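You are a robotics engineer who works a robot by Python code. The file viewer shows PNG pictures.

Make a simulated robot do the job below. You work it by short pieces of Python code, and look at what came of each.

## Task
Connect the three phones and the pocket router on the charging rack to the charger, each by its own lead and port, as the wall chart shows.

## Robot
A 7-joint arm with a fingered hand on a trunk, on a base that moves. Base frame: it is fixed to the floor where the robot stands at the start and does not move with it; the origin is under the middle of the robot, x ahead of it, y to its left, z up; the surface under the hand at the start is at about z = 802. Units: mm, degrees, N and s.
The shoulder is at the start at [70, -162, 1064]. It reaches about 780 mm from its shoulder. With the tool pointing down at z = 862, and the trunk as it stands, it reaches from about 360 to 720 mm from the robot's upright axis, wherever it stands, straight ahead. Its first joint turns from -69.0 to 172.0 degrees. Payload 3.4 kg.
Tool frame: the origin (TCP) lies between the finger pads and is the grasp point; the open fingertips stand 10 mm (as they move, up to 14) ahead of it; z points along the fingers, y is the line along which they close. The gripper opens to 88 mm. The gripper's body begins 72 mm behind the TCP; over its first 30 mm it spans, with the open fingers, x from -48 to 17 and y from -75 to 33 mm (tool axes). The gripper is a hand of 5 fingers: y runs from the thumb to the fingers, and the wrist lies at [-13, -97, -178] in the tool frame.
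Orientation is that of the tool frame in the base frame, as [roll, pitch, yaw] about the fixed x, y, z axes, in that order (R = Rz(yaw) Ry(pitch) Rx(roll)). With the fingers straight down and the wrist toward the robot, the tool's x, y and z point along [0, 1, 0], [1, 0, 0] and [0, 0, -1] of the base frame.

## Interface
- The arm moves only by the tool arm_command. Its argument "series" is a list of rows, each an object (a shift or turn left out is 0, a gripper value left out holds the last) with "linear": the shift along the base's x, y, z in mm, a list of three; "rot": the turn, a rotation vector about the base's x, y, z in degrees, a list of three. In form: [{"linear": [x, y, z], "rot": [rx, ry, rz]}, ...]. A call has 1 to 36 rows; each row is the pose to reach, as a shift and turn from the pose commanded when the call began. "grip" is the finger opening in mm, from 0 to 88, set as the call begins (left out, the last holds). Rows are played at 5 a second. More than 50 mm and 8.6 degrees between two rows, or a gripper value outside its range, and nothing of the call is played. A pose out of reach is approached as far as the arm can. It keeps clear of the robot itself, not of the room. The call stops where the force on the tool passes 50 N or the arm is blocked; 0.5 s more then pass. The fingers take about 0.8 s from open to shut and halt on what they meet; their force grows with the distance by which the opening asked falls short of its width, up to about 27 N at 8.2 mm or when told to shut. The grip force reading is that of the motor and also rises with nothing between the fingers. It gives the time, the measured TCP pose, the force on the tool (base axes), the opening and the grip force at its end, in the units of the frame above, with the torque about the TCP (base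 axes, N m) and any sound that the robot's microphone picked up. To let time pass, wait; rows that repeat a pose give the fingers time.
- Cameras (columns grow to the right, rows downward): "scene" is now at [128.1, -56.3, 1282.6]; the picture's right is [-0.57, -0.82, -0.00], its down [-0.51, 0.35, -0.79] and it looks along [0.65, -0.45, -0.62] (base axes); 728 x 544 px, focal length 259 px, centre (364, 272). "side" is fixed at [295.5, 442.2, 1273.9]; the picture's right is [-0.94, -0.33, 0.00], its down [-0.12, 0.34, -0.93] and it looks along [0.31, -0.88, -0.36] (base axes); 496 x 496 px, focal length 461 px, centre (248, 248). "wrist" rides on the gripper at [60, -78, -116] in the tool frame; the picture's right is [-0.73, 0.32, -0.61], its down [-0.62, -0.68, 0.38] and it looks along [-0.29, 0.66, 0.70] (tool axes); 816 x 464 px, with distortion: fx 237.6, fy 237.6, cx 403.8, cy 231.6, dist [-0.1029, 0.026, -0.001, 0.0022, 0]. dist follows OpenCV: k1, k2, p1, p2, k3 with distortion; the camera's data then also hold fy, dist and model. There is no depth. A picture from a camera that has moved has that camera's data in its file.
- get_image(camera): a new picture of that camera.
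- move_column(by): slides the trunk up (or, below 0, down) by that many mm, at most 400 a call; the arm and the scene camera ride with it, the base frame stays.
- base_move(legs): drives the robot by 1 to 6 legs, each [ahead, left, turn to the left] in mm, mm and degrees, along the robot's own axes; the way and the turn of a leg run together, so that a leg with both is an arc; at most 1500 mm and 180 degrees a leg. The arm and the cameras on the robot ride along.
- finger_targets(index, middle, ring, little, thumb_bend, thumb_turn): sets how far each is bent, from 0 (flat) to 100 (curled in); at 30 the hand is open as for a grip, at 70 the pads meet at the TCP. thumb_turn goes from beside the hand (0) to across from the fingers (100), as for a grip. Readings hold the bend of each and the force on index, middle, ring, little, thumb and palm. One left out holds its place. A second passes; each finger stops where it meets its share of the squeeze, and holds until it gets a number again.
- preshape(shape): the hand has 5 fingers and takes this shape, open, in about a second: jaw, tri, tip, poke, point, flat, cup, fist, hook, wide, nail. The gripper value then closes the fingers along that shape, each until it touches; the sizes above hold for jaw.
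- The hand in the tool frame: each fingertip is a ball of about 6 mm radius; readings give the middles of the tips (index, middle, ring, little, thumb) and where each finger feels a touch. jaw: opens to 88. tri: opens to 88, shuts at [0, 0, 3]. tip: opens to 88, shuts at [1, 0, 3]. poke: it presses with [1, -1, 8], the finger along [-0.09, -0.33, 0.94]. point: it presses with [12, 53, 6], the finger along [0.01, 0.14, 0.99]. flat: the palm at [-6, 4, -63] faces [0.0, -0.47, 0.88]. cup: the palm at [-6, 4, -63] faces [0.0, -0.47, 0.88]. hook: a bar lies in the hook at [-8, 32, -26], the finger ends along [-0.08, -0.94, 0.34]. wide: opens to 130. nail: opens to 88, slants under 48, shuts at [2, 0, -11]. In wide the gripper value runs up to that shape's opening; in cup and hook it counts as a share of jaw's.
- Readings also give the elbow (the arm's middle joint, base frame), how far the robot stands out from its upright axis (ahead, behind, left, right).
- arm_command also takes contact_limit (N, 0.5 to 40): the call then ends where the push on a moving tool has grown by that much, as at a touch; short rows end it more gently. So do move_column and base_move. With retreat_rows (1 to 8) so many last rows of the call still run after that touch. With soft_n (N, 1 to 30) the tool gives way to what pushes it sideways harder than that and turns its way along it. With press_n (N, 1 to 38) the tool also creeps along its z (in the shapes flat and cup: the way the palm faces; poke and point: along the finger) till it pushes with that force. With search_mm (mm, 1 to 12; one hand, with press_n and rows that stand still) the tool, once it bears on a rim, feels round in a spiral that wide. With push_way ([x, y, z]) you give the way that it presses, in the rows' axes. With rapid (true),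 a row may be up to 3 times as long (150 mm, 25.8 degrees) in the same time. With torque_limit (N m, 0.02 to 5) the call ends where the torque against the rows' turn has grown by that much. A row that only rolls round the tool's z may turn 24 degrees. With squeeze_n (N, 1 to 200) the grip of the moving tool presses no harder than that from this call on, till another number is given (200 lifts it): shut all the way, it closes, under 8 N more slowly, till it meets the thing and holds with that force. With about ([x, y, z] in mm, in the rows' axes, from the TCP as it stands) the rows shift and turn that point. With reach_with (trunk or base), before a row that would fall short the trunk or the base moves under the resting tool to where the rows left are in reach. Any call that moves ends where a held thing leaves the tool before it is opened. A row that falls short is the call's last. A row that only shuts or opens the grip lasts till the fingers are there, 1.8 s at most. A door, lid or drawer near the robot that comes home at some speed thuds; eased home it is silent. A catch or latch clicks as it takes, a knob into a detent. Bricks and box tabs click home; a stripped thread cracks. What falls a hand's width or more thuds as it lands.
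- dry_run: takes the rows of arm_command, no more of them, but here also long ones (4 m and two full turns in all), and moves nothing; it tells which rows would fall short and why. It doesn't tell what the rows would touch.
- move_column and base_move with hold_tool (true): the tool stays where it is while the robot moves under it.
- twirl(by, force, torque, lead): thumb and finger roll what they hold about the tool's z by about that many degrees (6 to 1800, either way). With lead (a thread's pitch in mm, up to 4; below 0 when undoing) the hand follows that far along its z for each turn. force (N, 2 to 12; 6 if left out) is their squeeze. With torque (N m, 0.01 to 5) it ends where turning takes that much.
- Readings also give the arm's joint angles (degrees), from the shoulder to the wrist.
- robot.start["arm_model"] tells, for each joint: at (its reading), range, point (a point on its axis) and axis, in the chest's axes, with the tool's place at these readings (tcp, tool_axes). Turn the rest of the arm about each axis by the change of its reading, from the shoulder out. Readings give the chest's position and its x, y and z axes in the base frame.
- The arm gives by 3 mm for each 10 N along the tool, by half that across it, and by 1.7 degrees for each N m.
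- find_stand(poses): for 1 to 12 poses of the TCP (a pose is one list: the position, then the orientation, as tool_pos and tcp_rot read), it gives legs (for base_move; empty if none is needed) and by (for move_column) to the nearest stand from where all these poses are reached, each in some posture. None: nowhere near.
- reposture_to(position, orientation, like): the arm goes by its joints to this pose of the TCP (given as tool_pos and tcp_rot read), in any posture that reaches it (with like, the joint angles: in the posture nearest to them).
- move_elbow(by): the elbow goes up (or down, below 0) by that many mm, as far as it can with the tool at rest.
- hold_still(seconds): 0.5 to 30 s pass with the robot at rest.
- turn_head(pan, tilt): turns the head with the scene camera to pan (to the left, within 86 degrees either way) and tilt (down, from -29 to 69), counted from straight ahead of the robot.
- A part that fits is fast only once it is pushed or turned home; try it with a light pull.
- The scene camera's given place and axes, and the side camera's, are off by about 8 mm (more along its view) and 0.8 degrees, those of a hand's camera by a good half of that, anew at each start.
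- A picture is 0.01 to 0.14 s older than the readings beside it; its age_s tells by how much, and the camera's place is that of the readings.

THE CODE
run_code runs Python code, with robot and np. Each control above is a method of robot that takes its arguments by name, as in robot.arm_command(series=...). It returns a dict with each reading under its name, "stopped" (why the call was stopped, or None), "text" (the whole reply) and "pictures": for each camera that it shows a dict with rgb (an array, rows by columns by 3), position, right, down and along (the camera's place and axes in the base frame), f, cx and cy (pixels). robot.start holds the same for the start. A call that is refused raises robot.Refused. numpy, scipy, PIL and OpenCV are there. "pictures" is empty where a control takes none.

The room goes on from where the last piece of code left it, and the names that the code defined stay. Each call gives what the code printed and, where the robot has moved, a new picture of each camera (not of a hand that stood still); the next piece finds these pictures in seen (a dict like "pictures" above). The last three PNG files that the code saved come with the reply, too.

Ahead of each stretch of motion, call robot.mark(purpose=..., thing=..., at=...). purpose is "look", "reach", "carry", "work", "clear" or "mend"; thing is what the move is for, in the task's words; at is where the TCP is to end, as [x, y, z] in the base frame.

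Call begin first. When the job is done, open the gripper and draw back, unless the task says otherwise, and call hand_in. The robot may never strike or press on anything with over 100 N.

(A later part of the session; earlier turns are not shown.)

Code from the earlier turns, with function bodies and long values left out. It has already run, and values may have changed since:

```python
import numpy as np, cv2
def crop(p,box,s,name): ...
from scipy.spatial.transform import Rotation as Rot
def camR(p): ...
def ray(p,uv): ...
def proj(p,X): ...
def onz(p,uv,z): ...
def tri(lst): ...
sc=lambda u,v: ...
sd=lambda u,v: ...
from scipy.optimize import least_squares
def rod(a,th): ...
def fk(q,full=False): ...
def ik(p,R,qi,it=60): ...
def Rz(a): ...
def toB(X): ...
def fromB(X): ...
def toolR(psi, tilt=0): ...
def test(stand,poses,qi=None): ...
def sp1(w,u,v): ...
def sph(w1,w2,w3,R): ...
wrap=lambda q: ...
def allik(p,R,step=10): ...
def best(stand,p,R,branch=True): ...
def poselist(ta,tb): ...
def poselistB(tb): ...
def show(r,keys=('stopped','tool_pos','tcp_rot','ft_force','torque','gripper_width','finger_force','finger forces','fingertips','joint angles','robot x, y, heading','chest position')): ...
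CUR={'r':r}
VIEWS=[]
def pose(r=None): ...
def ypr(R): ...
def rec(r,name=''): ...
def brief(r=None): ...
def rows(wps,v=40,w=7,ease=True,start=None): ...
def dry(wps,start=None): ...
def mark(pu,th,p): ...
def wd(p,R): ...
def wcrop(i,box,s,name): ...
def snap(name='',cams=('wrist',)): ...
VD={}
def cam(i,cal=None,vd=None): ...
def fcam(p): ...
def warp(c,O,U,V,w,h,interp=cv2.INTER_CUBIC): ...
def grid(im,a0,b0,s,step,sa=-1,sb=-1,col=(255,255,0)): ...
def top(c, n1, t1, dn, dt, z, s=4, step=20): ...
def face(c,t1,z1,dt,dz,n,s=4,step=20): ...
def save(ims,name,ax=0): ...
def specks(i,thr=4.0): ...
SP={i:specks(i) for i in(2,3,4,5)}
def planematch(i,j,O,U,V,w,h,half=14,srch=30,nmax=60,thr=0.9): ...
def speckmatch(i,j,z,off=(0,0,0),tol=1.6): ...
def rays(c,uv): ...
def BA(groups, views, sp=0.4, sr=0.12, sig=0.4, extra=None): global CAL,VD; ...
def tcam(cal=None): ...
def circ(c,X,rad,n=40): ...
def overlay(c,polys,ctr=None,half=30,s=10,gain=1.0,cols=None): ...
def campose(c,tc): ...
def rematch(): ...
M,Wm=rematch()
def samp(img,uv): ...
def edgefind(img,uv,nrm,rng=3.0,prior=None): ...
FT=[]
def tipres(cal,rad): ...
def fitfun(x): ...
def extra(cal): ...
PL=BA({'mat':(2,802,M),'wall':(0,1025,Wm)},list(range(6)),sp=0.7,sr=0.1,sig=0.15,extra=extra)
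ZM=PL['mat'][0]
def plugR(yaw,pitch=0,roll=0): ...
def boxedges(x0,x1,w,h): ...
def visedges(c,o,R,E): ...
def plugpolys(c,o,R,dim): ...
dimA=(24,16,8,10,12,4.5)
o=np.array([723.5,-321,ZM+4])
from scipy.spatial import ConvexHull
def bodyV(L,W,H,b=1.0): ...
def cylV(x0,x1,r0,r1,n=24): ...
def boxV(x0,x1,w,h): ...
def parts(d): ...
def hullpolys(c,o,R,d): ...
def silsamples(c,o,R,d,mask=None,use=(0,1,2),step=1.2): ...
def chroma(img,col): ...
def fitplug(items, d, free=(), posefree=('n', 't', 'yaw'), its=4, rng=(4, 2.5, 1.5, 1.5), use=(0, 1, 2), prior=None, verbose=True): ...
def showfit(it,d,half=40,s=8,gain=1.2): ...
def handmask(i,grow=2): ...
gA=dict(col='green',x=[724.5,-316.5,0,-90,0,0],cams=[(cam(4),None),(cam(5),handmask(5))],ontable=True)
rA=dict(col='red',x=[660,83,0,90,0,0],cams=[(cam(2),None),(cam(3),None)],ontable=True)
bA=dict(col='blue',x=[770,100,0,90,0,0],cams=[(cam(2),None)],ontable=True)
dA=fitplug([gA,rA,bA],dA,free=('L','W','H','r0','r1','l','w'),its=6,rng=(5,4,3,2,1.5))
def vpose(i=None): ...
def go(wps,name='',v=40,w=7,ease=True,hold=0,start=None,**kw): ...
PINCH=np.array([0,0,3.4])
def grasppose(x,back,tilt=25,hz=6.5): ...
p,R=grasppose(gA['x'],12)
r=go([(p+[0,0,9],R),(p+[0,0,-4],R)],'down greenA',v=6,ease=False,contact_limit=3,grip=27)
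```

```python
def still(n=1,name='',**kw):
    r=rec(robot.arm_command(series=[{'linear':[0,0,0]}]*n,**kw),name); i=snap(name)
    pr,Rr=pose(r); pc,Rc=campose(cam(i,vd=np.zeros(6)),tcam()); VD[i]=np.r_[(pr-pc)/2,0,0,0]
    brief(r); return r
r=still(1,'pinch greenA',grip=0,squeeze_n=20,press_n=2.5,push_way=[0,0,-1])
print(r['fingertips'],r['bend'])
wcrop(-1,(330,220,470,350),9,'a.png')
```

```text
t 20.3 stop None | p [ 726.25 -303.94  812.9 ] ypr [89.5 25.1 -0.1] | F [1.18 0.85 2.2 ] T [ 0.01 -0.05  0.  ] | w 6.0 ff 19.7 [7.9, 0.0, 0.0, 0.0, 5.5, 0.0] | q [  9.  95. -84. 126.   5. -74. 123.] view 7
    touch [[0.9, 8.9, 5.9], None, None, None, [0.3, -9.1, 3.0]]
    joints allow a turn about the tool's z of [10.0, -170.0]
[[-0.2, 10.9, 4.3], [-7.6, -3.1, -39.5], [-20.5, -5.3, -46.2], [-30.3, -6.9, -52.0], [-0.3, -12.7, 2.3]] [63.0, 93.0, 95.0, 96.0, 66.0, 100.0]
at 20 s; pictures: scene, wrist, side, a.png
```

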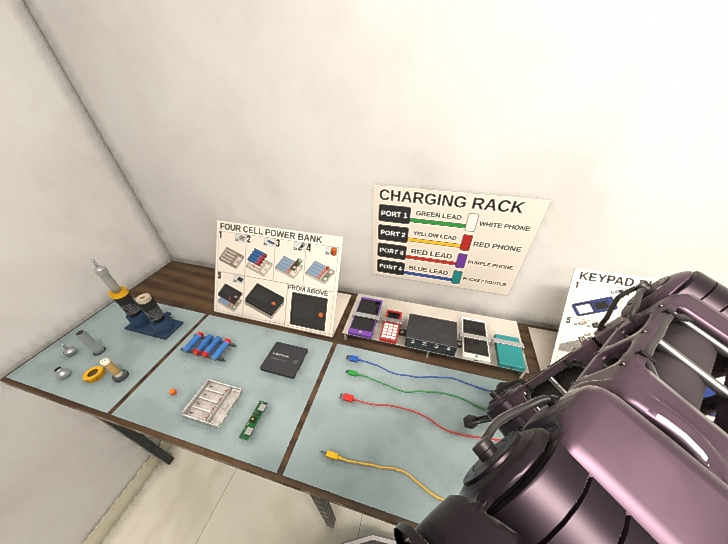

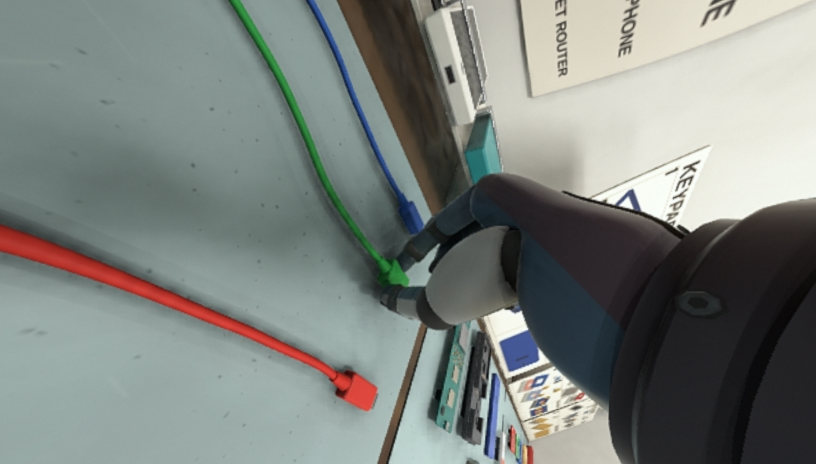

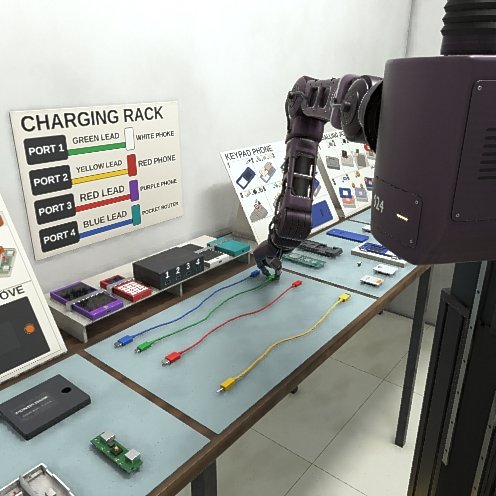

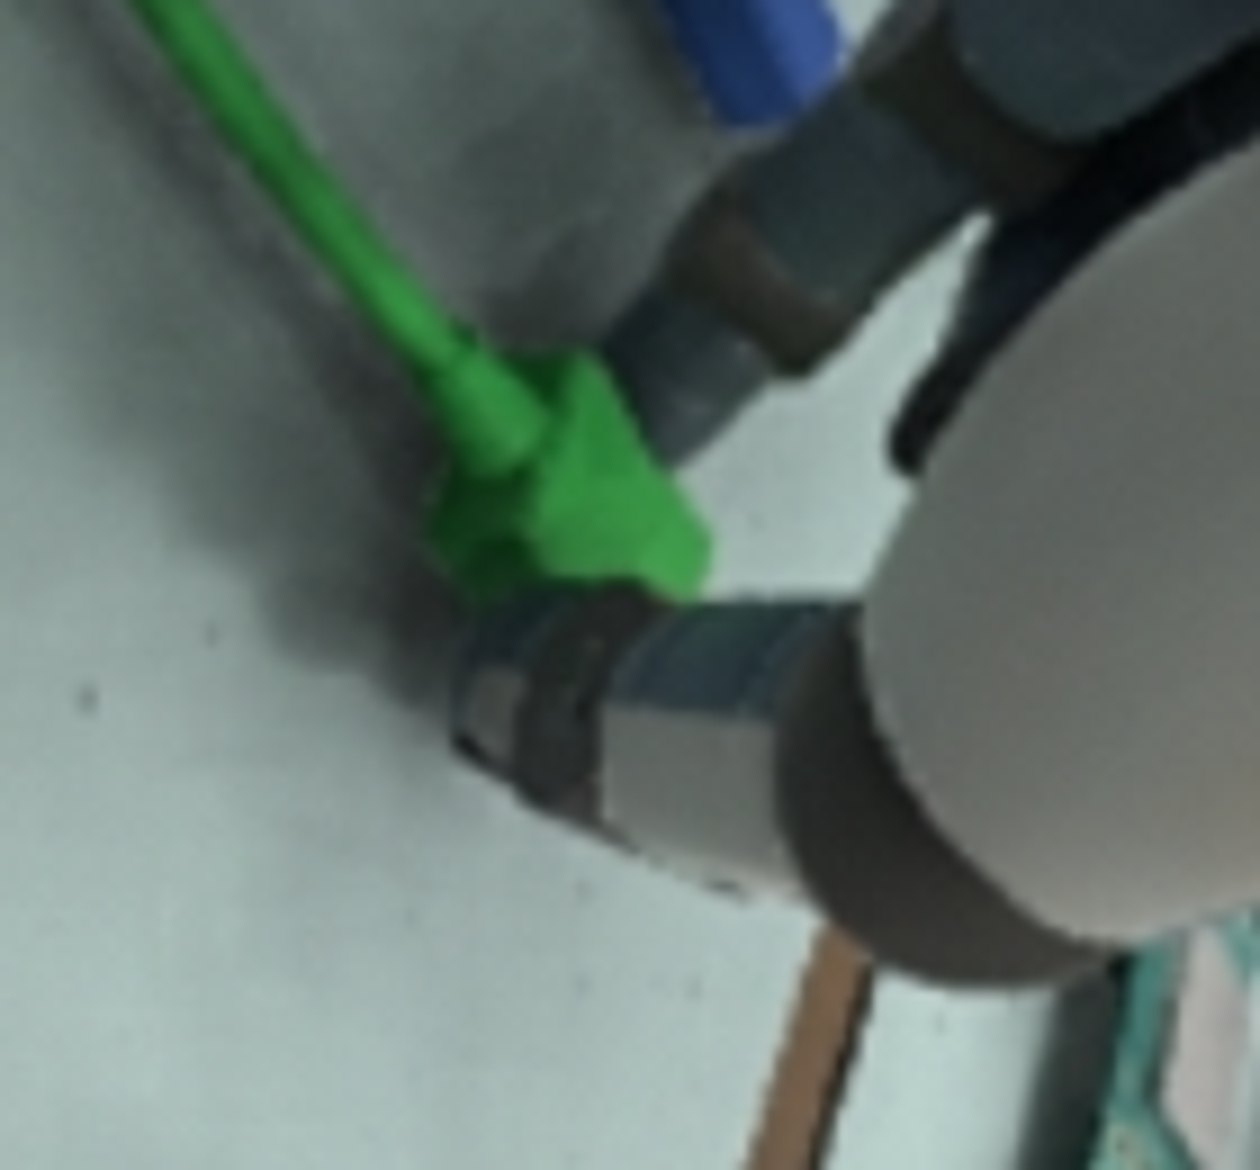

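```python
import inspect
_src=None
def BA2(groups,views,zm=None,**kw):
    return BA(groups,views,**kw)
for i in(6,7): SP[i]=specks(i)
def locate(i,refs=None,tol=2.0,verbose=True):
    SP[i]=specks(i); refs=[j for j in (refs or MAPV) if j!=i]
    MP=np.vstack([[onz(cam(j),s[:2],ZM) for s in SP[j]] for j in refs])
    dist=np.concatenate([[np.linalg.norm(onz(cam(j),s[:2],ZM)-cam(j)['position']) for s in SP[j]] for j in refs]); MP=MP[dist<230]
    d0=VD.get(i,np.zeros(6)).copy(); d=d0.copy(); c=cam(i,vd=d)
    A=np.array([onz(c,s[:2],ZM) for s in SP[i]]); Df=(MP[None]-A[:,None])[...,:2].reshape(-1,2); Df=Df[np.linalg.norm(Df,axis=1)<3.5]
    if len(Df)<4: print('locate: too few'); return
    cnt=(np.linalg.norm(Df[:,None]-Df[None],axis=2)<0.6).sum(1); d[:2]+=Df[cnt.argmax()]
    for tl in(1.2,0.8,0.6):
        c=cam(i,vd=d); A=np.array([onz(c,s[:2],ZM) for s in SP[i]]); Dm=np.linalg.norm(A[:,None]-MP[None],axis=2)
        ia=[a for a in range(len(A)) if Dm[a].min()<tl]; X=np.array([MP[Dm[a]<Dm[a].min()+0.3].mean(0) for a in ia])
        if len(ia)<4: print('locate: too few'); return
        f=lambda x:np.r_[((proj(cam(i,vd=x),X)-SP[i][ia,:2])/0.25).ravel(),(x-d0)/np.array([.6,.6,.6,.08,.08,.08])]
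        s=least_squares(f,d,loss='soft_l1'); d=s.x
    VD[i]=d
    if verbose: print('locate',i,len(ia),'of',len(A),'shift',d-d0,'sd',np.sqrt(np.diag(np.linalg.inv(s.jac.T@s.jac)))[:3],'mad',np.median(np.abs(s.fun[:-6])).round(2)*.25)
MAPV=[2,3,4,5]
for i in(6,7): locate(i)
M,Wm=rematch()
a=PL['wall'][1]/1000
for i,j in[(5,6),(4,6),(6,7)]: Wm+=planematch(i,j,[PL['wall'][0]-a*150,150,1250],[.7*a,-.7,0],[0,0,-.7],760,520,half=16,srch=5)
# the touch: lowest finger points on the mat in views 6 and 7 tie the tool height to the mat plane
_extra=extra
def extra2(cal):
    c=cam(6,cal); tc=tcam(cal); p,R=campose(c,tc); zt=np.mean([(p+R@np.array(t))[2] for t in([2.2,21.9,9.8],[1.5,-23.4,10.0])])
    hc=c['position'][2]-zt
    return np.r_[_extra(cal),(hc-HC6)/0.3]
HC6=cam(6)['position'][2]-ZM; print(HC6)
PL=BA({'mat':(2,802,M),'wall':(0,1025,Wm)},list(range(8)),sp=0.7,sr=0.1,sig=0.15,extra=extra2)
ZM=PL['mat'][0]; print(tcam()['position'],cam(6)['position'][2]-ZM,vpose(6)[0])
save([face(cam(3),-70,890,105,55,n,8,10) for n in(817,820)]+[face(cam(4),-30,890,105,55,n,8,10) for n in(817,820)],'a.png')
```

```text
locate 6 63 of 84 shift [-0.77 -0.48  1.18  0.01 -0.03 -0.  ] sd [0.02 0.02 0.08] mad 0.0825
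locate 7 64 of 84 shift [-0.79  0.06  1.03  0.03 -0.04  0.04] sd [0.02 0.02 0.08] mad 0.1
85.82622517450625
CAL [-0.48  1.    6.39  0.06 -0.04  0.59] +- [0.23 0.28 0.38 0.09 0.05 0.07]
 view 0 [-0.94 -0.56  2.06 -0.09  0.04  0.14]
 view 1 [ 0.37  0.24 -0.02  0.   -0.02  0.07]
 view 2 [ 0.53  0.12  0.07 -0.01 -0.02 -0.02]
 view 3 [-1.25 -0.81 -0.28 -0.04 -0.01 -0.04]
 view 4 [ 0.53  0.54  0.15  0.01  0.03 -0.03]
 view 5 [ 0.74  0.52 -0.54 -0.01  0.01  0.04]
 view 6 [-0.81 -0.52  0.51 -0.02 -0.05 -0.02]
 view 7 [-0.05 -0.06 -0.02  0.03 -0.02  0.02]
  mat 329 [803.91   0.  ] +- 0.52 mad px 0.04459143041103997
  wall 89 [1039.46    9.94] +- 1.02 mad px 0.023333653029278832
[  57.87  -74.64 -110.88] 85.84394237655397 [ 725.01 -302.25  813.79]
at 20 s; pictures: a.png
```

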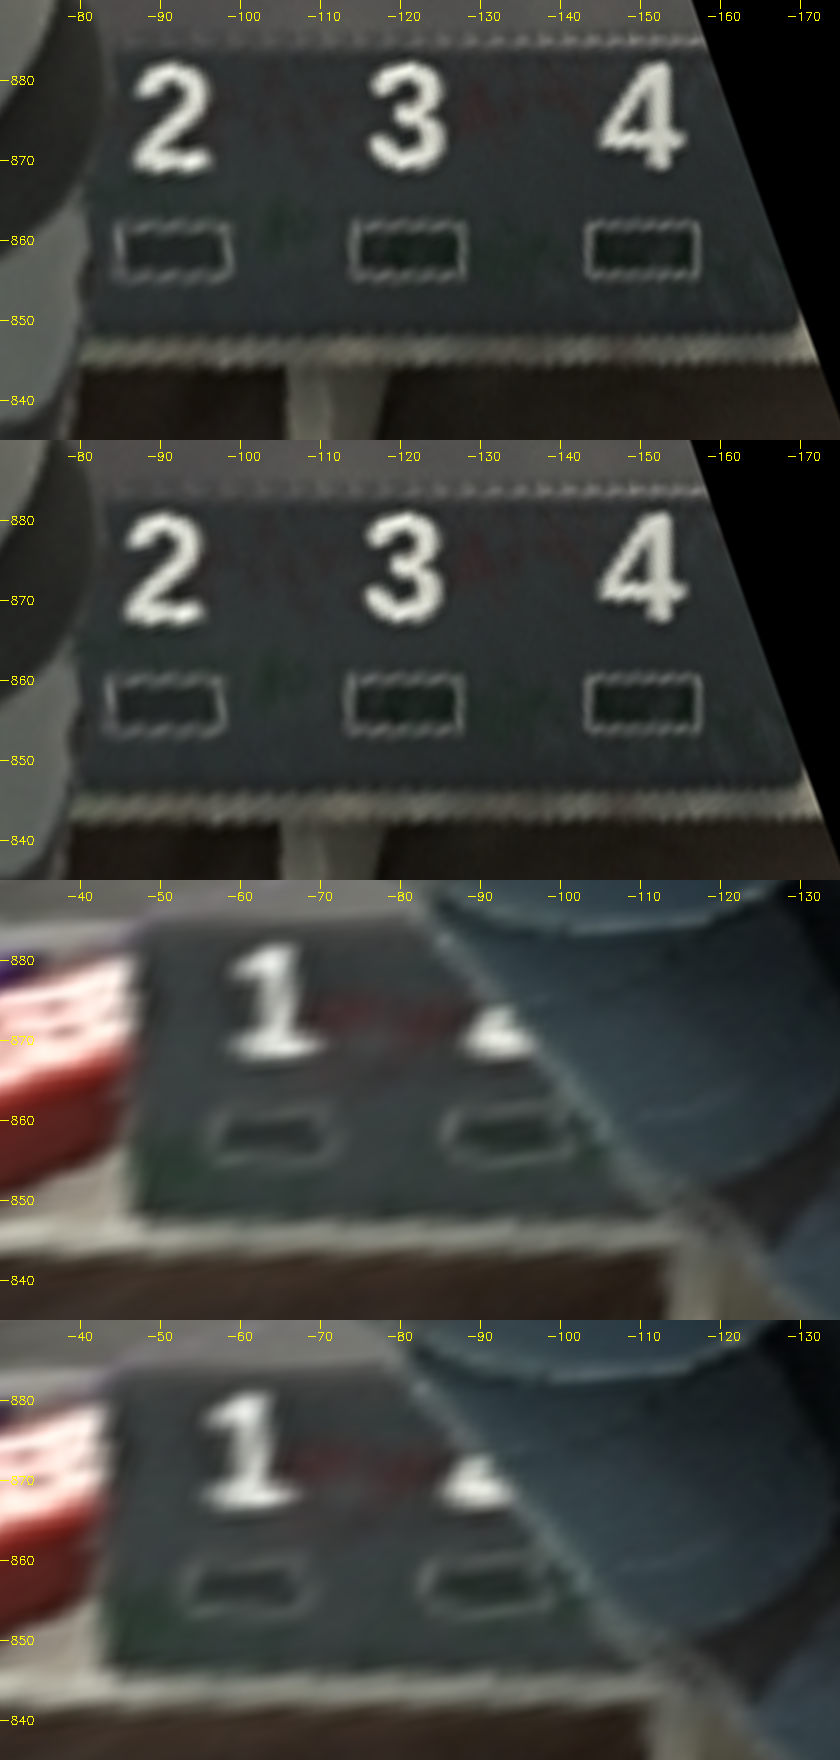

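```python
YB=0.55
mark('carry','green lead to charger port 1',[806,-61,860])
p0,R0=vpose()
path=[(p0+[0,0,14],R0),([730,-290,848],toolR(112,-25)),([745,-215,866],toolR(160,-25)),([770,-95,864],toolR(178,-25)),([783,-61.3,861],toolR(180+YB,-25))]
s=robot.dry_run(series=rows(path+[([808,-61,860],toolR(180,-25))]))['text']; print(s)
if s.startswith('every row'):
    r=go(path,'pre port1',v=30,w=6)
    print(r['fingertips']); locate(len(VIEWS)-1); print(vpose()[0],ypr(vpose()[1]))
    wcrop(-1,(330,220,470,350),9,'a.png')
```

```text
every row is in reach
fingertips at the last pose, as now bent (base frame): [[740.0, -324.0, 855.0], [725.0, -332.0, 899.0], [733.0, -339.0, 912.0], [740.0, -342.0, 920.0], [733.0, -345.0, 858.0]]
t 25.1 stop None | p [782.05 -61.96 858.  ] ypr [180.6  24.8   0.3] | F [-0.62  0.52 -0.2 ] T [-0.02  0.02  0.01] | w 8.6 ff 9.1 [9.3, 0.0, 0.1, 0.0, 9.2, 0.0] | q [-10.  94. -37. 119.  -2. -19.  49.] view 8
    touch [[0.5, 7.6, 4.1], None, None, None, [0.0, -7.6, 2.9]]
    joints allow a turn about the tool's z of [70.0, 0.0]
[[-0.2, 10.9, 4.3], [-7.2, -2.6, -50.1], [-21.8, -4.7, -55.1], [-31.0, -4.1, -59.1], [-0.8, -11.6, 2.4]]
locate 8 29 of 73 shift [ 0.83  0.69 -0.02 -0.01  0.01 -0.03] sd [0.07 0.05 0.12] mad 0.1175
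[783.09 -61.12 858.7 ] [180.64  24.78   0.35]
at 25 s; pictures: scene, wrist, side, a.png
```

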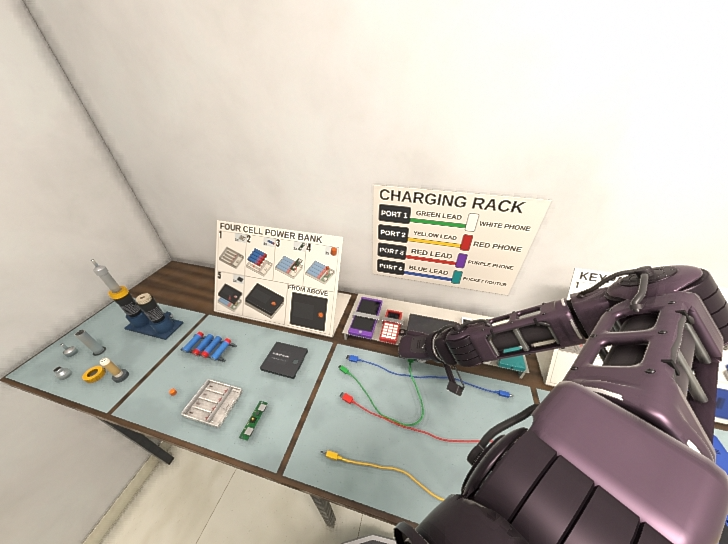

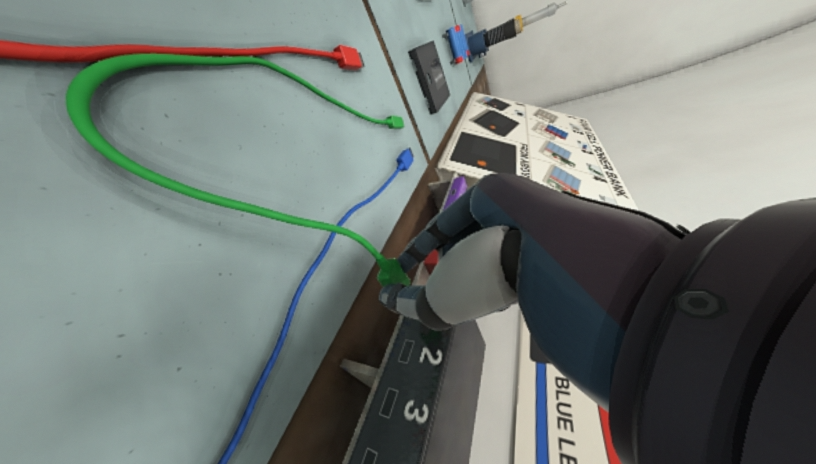

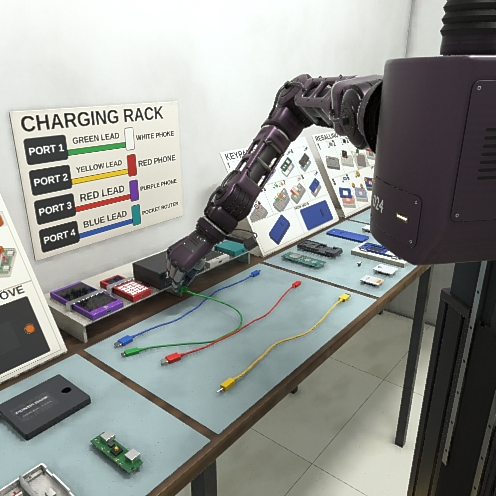

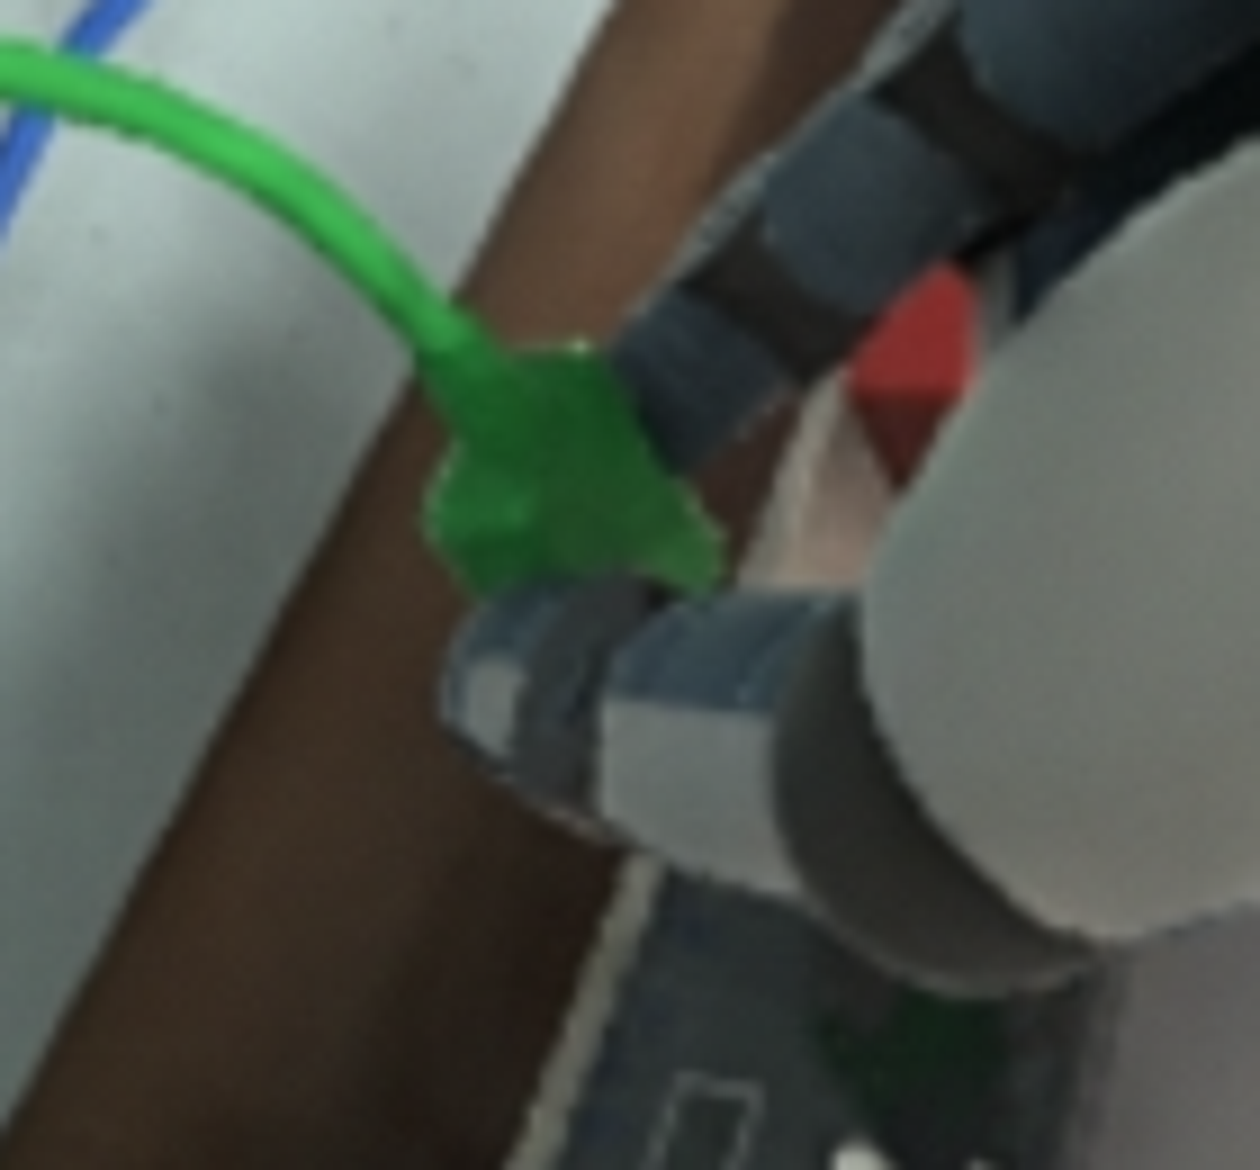

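```python
def fitplug(items,d,free=(),posefree=('n','t','yaw'),its=4,rng=(4,2.5,1.5,1.5),use=(0,1,2),prior=None,verbose=True):
    names=['n','t','z','yaw','pitch','roll']; idx=[names.index(k) for k in posefree]; d=dict(d)
    def unpack(v):
        dd=dict(d); dd.update(dict(zip(free,v[:len(free)]))); xs=[]
        for m,it in enumerate(items):
            x=np.array(it['x'],float); x[idx]=v[len(free)+m*len(idx):len(free)+(m+1)*len(idx)]
            if it.get('ontable'): x[2]=ZM+dd['H']/2
            xs.append(x)
        return dd,xs
    v=np.r_[[d[k] for k in free],np.concatenate([np.array(it['x'],float)[idx] for it in items])]; v0=v.copy()
    for itn in range(its):
        dd,xs=unpack(v); obs=[]
        for m,it in enumerate(items):
            for c,mask in it['cams']:
                S=silsamples(c,xs[m][:3],plugR(*xs[m][3:]),dd,mask,use,step=0.9)
                if not S: continue
                uv=np.array([s[4] for s in S]);nr=np.array([s[5] for s in S]);kk=np.array([s[0] for s in S])
                img=c['rgb'].astype(np.float32); rg=rng[min(itn,len(rng)-1)]
                ch=chroma(img,it['col'])[...,None]
                e=edgefind(np.concatenate([img*0.6,ch],2),uv,nr,rg); e2=edgefind(img,uv,nr,rg); e[kk==2]=e2[kk==2]
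                E=uv+e[:,:1]*nr; ok=(e[:,1]>5)&(np.abs(e[:,0])<rg+.5)
                ci,co=samp(ch,E-1.5*nr)[:,0],samp(ch,E+1.8*nr)[:,0]
                ok&=(kk==2)|((ci-co>10)&(co<0.5*ci))
                if ok.any(): obs.append((m,c,[s for s,o_ in zip(S,ok) if o_],E[ok],nr[ok]))
        def res(v,pri=True):
            dd,xs=unpack(v);Ps=parts(dd);out=[]
            for m,c,S,E,nr in obs:
                X=np.array([Ps[k][a]*(1-f)+Ps[k][b]*f for k,a,b,f,_,_ in S])@plugR(*xs[m][3:]).T+xs[m][:3]
                out.append(((proj(c,X)-E)*nr).sum(1))
            o_=np.concatenate(out)
            if not pri: return o_
            o_=np.sign(o_)*np.sqrt(2*np.log1p((o_/0.35)**2/2))*0.5
            return np.r_[o_,(v-v0)/np.r_[[2.0]*len(free),np.tile([10,10,10,20,20,20],1)[idx].tolist()*len(items)],prior(xs,dd) if prior else []]
        s=least_squares(res,v); v=s.x
    dd,xs=unpack(v); cov=np.linalg.inv(s.jac.T@s.jac); sd_=np.sqrt(np.diag(cov)); o_=res(v,False)
    if verbose: print({k:round(float(dd[k]),2) for k in free},'n',len(o_),'mad',np.median(np.abs(o_)).round(2),'sd',sd_); [print('  ',it['col'],x) for it,x in zip(items,xs)]
    for it,x in zip(items,xs): it['x']=x; it['cov']=cov; it['obs']=[o for o in obs if items[o[0]] is it]
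    return dd
gA['cams']=[(cam(4),None),(cam(5),handmask(5)),(cam(6),handmask(6))]; rA['cams']=[(cam(2),None),(cam(3),None)]; bA['cams']=[(cam(2),None)]
dA=fitplug([gA,rA,bA],dA,free=('L','W','H','r0','r1','l','w','b'),its=4,rng=(2.5,2,1.5))
def intool(x,i):
    p,R=vpose(i); return (x[:3]-p)@R,R.T@plugR(*x[3:])
def fromtool(T,i=None,pR=None):
    p,R=pR or vpose(i); a=Rot.from_matrix(R@T[1]).as_euler('ZYX',degrees=True); return np.r_[p+R@T[0],a[0],-a[1],a[2]]
def handmask(i,grow=1):
    c=tcam(); ft=np.array(VIEWS[i]['r']['fingertips']); m=np.zeros((464,816),np.uint8)
    tp=proj(c,ft[4])[0]
    cv2.fillConvexPoly(m,cv2.convexHull(np.vstack([proj(c,circ(c,ft[4],7.2)),[[tp[0]+8,tp[1]-14],[tp[0]+40,tp[1]-12],[440,335],[tp[0]+10,tp[1]+16]]]).round().astype(np.int32)),255)
    cv2.fillPoly(m,[np.array([(424,292),(432,268),(428,262),(445,240),(470,195),(490,170),(816,170),(816,464),(600,464),(520,310),(445,340),(420,330)],np.int32)],255)
    return cv2.dilate(m,np.ones((2*grow+1,2*grow+1),np.uint8))
def heldfit(i,T,d,col,ymid=None,sp=(0.6,0.25,0.6),sa=(2,6,2),rng=(2.5,2,1.5,1.2),verbose=True):
    # T: plug pose in the tool frame, as last known; the pinch point keeps its place in the plug
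    x0=fromtool(T,i); p,R=vpose(i); gp=T[1].T@(PINCH-T[0])
    def prior(xs,dd):
        x=xs[0]; g=(x[:3]+plugR(*x[3:])@gp-p)@R-PINCH
        if ymid is not None: g[1]=(x[:3]+plugR(*x[3:])@[gp[0],0,gp[2]]-p)@R[:,1]-ymid
        return np.r_[g/np.array(sp),(x[3:]-x0[3:])/np.array(sa)]
    it=dict(col=col,x=x0,cams=[(cam(i),handmask(i))])
    fitplug([it],d,posefree=('n','t','z','yaw','pitch','roll'),its=len(rng),rng=rng,prior=prior,verbose=verbose)
    x=it['x']; it['tip']=x[:3]+plugR(*x[3:])@[d['l'],0,0]; it['T']=intool(x,i)
    if verbose: print('   tip',it['tip'],'pinch in plug',it['T'][1].T@(PINCH-it['T'][0]))
    return it
T=intool(gA['x'],7); print(T[0])
h7=heldfit(7,T,dA,'green',ymid=0,sp=(1.5,.4,.5),sa=(3,1,1))
h8=heldfit(8,h7['T'],dA,'green',ymid=0)
save(showfit(h7,dA,28,13,1.5)+showfit(h8,dA,28,13,1.5),'a.png',1)
save([face(cam(8),-70,890,105,55,819.9,8,10),face(cam(3),-70,890,105,55,819.9,8,10)],'b.png')
```

```text
{'L': 23.06, 'W': 15.27, 'H': 8.6, 'r0': 2.26, 'r1': 3.36, 'l': 8.63, 'w': 12.01, 'b': 0.73} n 816 mad 0.12 sd [0.12 0.1  0.15 0.09 0.13 0.15 0.14 0.13 0.07 0.07 0.16 0.06 0.1  0.2  0.18 0.17 0.59]
   green [ 725.59 -316.41  808.21  -90.53    0.      0.  ]
   red [664.04  82.16 808.21  89.94   0.     0.  ]
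   blue [770.63 101.5  808.21  90.36   0.     0.  ]
[-9.5  -0.14 11.59]
{} n 65 mad 0.27 sd [0.38 0.34 0.35 1.05 0.91 0.91]
   green [ 725.87 -317.26  808.26  -89.13   -0.4    -0.8 ]
   tip [ 726.  -325.9  808.2] pinch in plug [-12.96   0.1    3.23]
{} n 69 mad 0.25 sd [0.31 0.42 0.53 1.47 1.77 1.4 ]
   green [797.15 -60.89 852.56   0.76   0.84   0.47]
   tip [805.78 -60.77 852.68] pinch in plug [-12.59  -0.04   3.24]
at 25 s; pictures: a.png, b.png
```

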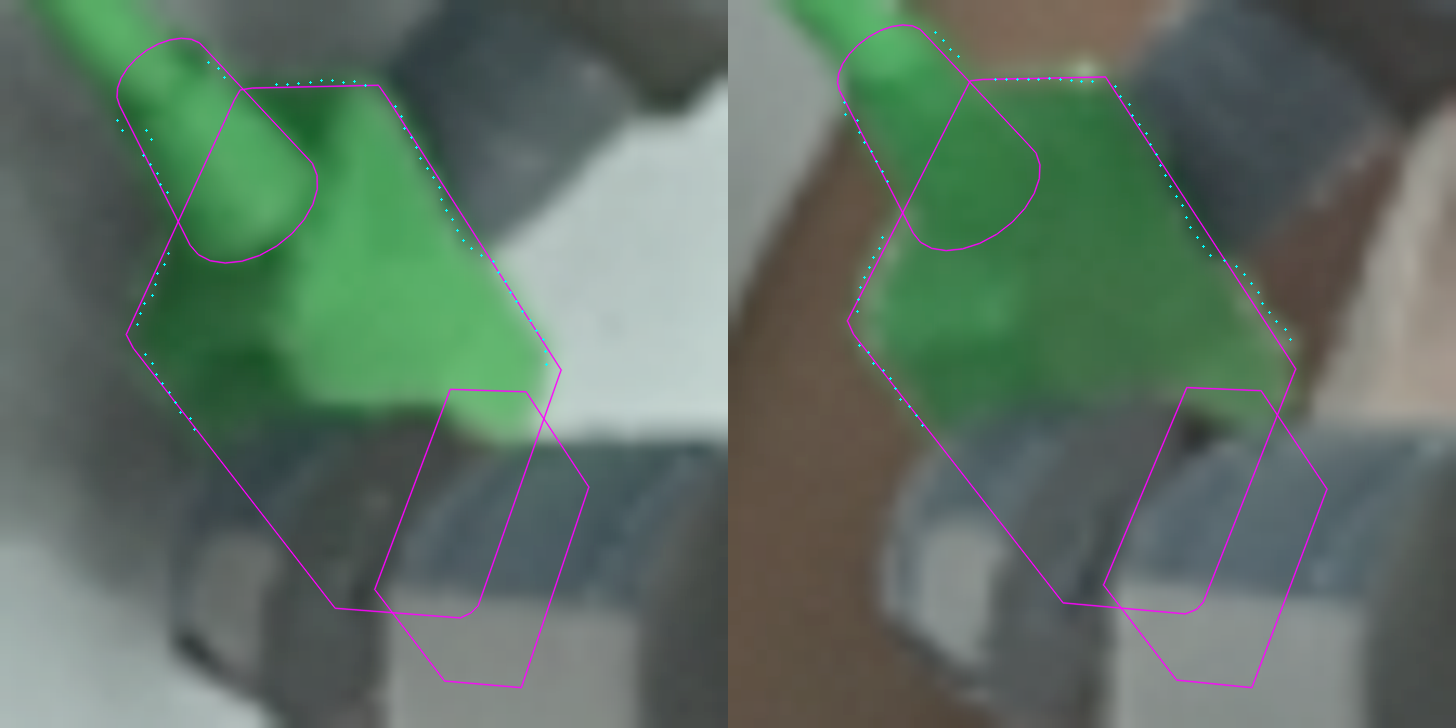

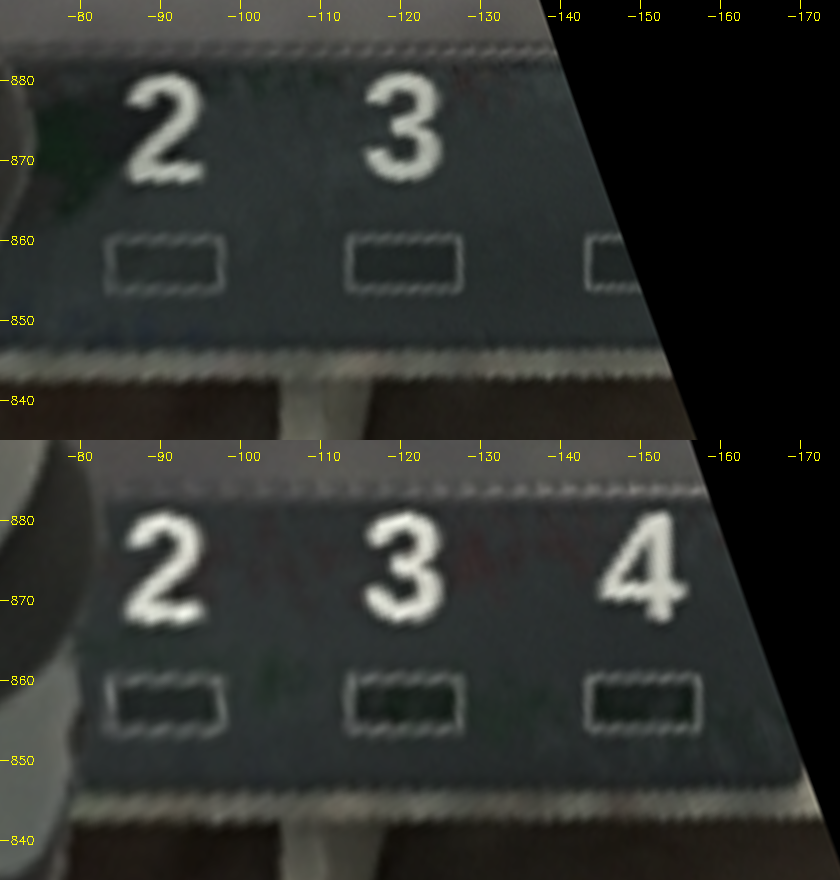

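```python
def ringfit(c,P,w,h,rnd=False,s=8,srch=2.5,dark=False):
    W_,H_=w+6+2*srch,h+5+2*srch
    im=warp(c,[P[0],P[1]+W_/2,P[2]+H_/2],[0,-1/s,0],[0,0,-1/s],int(W_*s)+1,int(H_*s)+1).astype(np.float32).max(2)
    nx,ny=int((w+6)*s/2),int((h+5)*s/2); yy,xx=np.mgrid[-ny:ny+1,-nx:nx+1]/s
    sdist=np.hypot(xx,yy)-w/2 if rnd else np.maximum(np.abs(xx)-w/2,np.abs(yy)-h/2)
    T=(np.tanh(sdist/0.6) if dark else np.exp(-0.5*(sdist/0.5)**2)).astype(np.float32)
    res=cv2.matchTemplate(im,T,cv2.TM_CCOEFF_NORMED); y,x=np.unravel_index(res.argmax(),res.shape)
    X=np.array([P[0],P[1]+W_/2-(x+nx)/s,P[2]+H_/2-(y+ny)/s]); return X,float(res.max())
obsP=[]
for i,ks in[(3,(2,3,4)),(8,(2,3)),(4,(1,))]:
    for k in ks:
        X,sc_=ringfit(cam(i),[820,-60.6-30*(k-1),857],14.1,6.6); obsP.append((i,k,proj(cam(i),X)[0])); print(i,k,X,round(sc_,2))
def portA(x,k): return np.array([x[0]+0.0096*x[3]*(k-1),x[1]-x[3]*(k-1),x[2]])
s=least_squares(lambda x:np.concatenate([proj(cam(i),portA(x,k))[0]-uv for i,k,uv in obsP]),[820,-60.6,857,30]); print(s.x,s.fun)
PORT={k:portA(s.x,k) for k in(1,2,3,4)}
NI=np.array([np.cos(np.radians(YB)),np.sin(np.radians(YB)),0])
def aim(it,d,port,depth,fixrot=True,tilt=None):
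    # tool pose that puts the plug tip at 'depth' past the port face, plug level and square
    T=it['T']; Rp=plugR(YB); R=Rp@T[1].T if fixrot else vpose()[1]
    return port+NI*depth-R@(T[0]+T[1]@[d['l'],0,0]),R
print(aim(h8,dA,PORT[1],-3)[0],ypr(aim(h8,dA,PORT[1],-3)[1]))
```

```text
3 2 [820.   -90.67 856.92] 0.88
3 3 [ 820.   -120.55  856.92] 0.88
3 4 [ 820.   -150.42  857.05] 0.9
8 2 [820.   -90.55 856.92] 0.91
8 3 [ 820.   -120.42  857.05] 0.91
4 1 [820.   -60.67 856.67] 0.68
[820.37 -60.3  856.47  30.04] [-0.05 -0.16  0.11 -0.01  0.17  0.   -0.11 -0.   -0.09  0.11 -0.03  0.02]
[794.76 -60.54 862.81] [180.64  23.95   0.87]
at 25 s; pictures: none, as the robot has not moved
```

```python
PORT={k:np.array([820.2+0.29*(k-1),-60.45-30*(k-1),856.7]) for k in(1,2,3,4)}
def feedrows(it,d,port,d0=-3,d1=6,step=1.0,v=4):
    st_=vpose(); a=aim(it,d,port,d0); b=aim(it,d,port,d1)
    s=rows([(a[0]-NI*3,a[1]),a],v=v,w=3,ease=False,start=st_)
    last=s[-1]
    for k in range(1,int(round((d1-d0)/step))+1):
        s.append({'linear':[float(x) for x in np.array(last['linear'])+fromB(NI)*k*step],'rot':last['rot']})
    return s
def run(s,name='',loc=True,**kw):
    r=rec(robot.arm_command(series=s,**kw),name); i=snap(name)
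    pr,Rr=pose(r); pc,Rc=campose(cam(i,vd=np.zeros(6)),tcam()); VD[i]=np.r_[(pr-pc)/2,0,0,0]
    brief(r)
    if loc: locate(i); print('vpose',vpose()[0],ypr(vpose()[1]))
    return r
mark('work','green lead into charger port 1',aim(h8,dA,PORT[1],8.5)[0])
r=run(feedrows(h8,dA,PORT[1]),'feed port1',contact_limit=4)
h=heldfit(len(VIEWS)-1,h8['T'],dA,'green',ymid=0); print('tip-port',h['tip']-PORT[1])
save(showfit(h,dA,36,13,1.5),'a.png',1)
```

```text
t 28.3 stop stopped in row 13: the force on the tool changed by as much as was asked; the commanded pose now lies on the row's line, as far along as the tool got | p [800.07 -60.3  863.6 ] ypr [180.3  23.6   0.4] | F [-2.2   0.48  0.4 ] T [0.02 0.02 0.08] | w 8.1 ff 15.2 [17.0, 0.0, 0.0, 0.0, 15.6, 0.1] | q [-14.  94. -31. 115.  10. -15.  39.] view 9
    touch [[0.6, 6.9, 4.6], None, None, None, [0.7, -8.8, 2.6]]
    joints allow a turn about the tool's z of [80.0, 0.0]
    stopped in row 13 the force on the tool changed by as much as was asked; the commanded pose now lies on the row's line, as far along as the tool got
locate 9 20 of 48 shift [ 0.24  0.75  0.22 -0.07  0.    0.  ] sd [0.08 0.09 0.14] mad 0.135
vpose [801.73 -59.33 864.63] [180.28  23.7    0.39]
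{} n 69 mad 0.3 sd [0.32 0.38 0.4  1.32 1.27 1.49]
   green [813.45 -59.49 856.54  -2.34  -6.58   3.03]
   tip [822.02 -59.84 855.55] pinch in plug [-10.85  -0.08   3.77]
tip-port [ 1.82  0.61 -1.15]
at 29 s; pictures: scene, wrist, side, a.png
```

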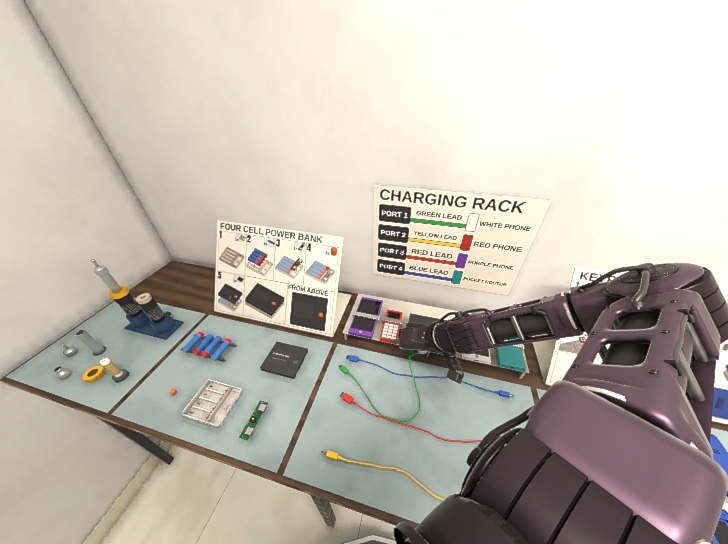

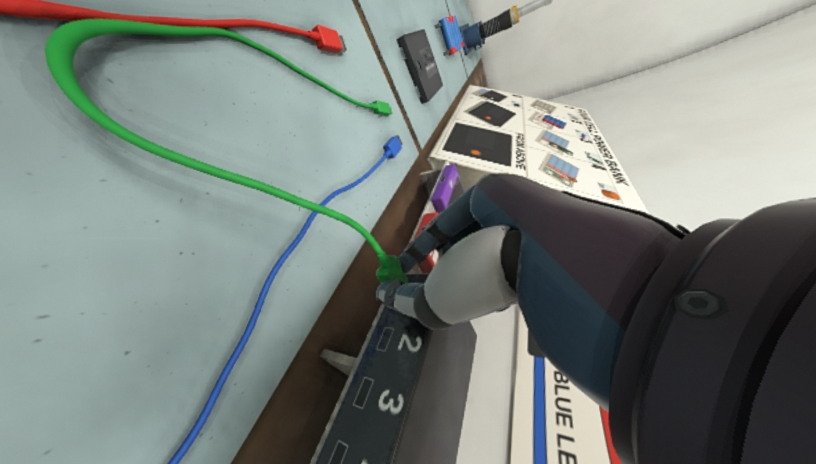

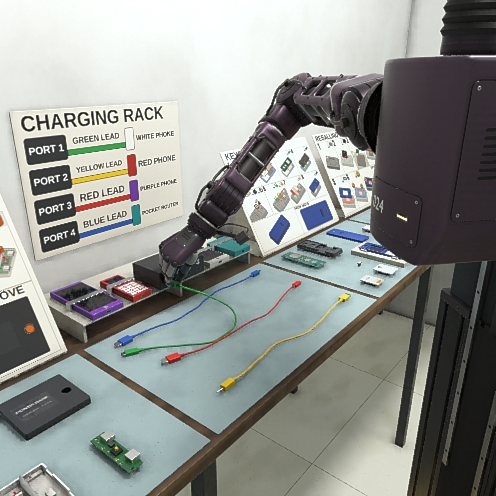

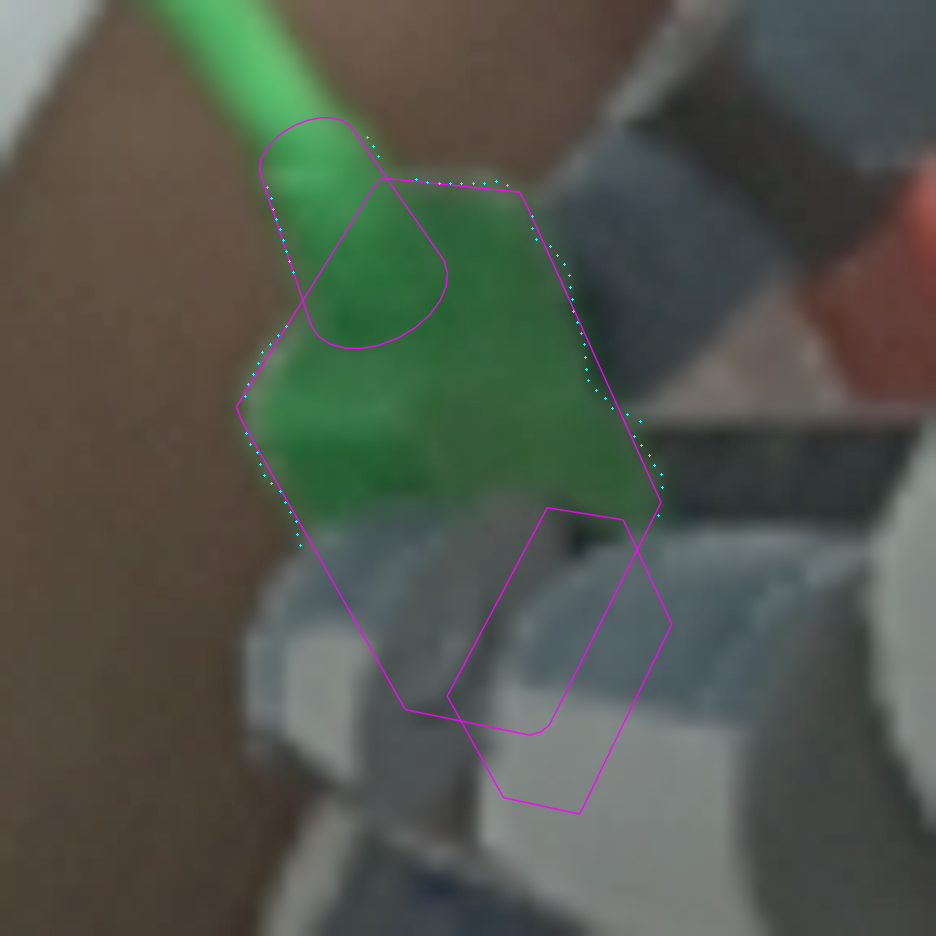

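```python
i=len(VIEWS)-1
for k in(2,3):
    X,sc_=ringfit(cam(i),PORT[k],14.1,6.6); print(k,X-PORT[k],sc_)
print(CUR['r']['fingertips'],toB(CUR['r']['elbow']),CUR['r']['chest position'])
for j in(7,8,9): print(VIEWS[j]['r']['chest position'],VIEWS[j]['r']['chest axes'][2])
save([np.array(wcrop(j,(360,240,440,320),9,'t.png')) for j in(8,9)],'a.png',1)
g=robot.get_image(camera='side')['pictures']['side']; crop(g,(150,260,205,305),20,'b.png')
```

```text
2 [ 0.   -0.08 -0.08] 0.8756619691848755
3 [ 0.   -0.08 -0.2 ] 0.9151386022567749
[[-0.3, 9.9, 3.9], [-7.2, -2.6, -50.1], [-21.8, -4.7, -55.1], [-31.0, -4.1, -59.1], [1.2, -13.3, 2.6]] [ 683.39 -339.97 1213.7 ] [210.1, -193.5, 1212.1]
[211.8, -194.3, 1210.8] [0.0008, -0.0021, 1.0]
[212.1, -194.3, 1210.8] [0.0011, -0.0022, 1.0]
[210.1, -193.5, 1212.1] [0.0004, -0.0017, 1.0]
at 29 s; pictures: t.png, a.png, b.png
```

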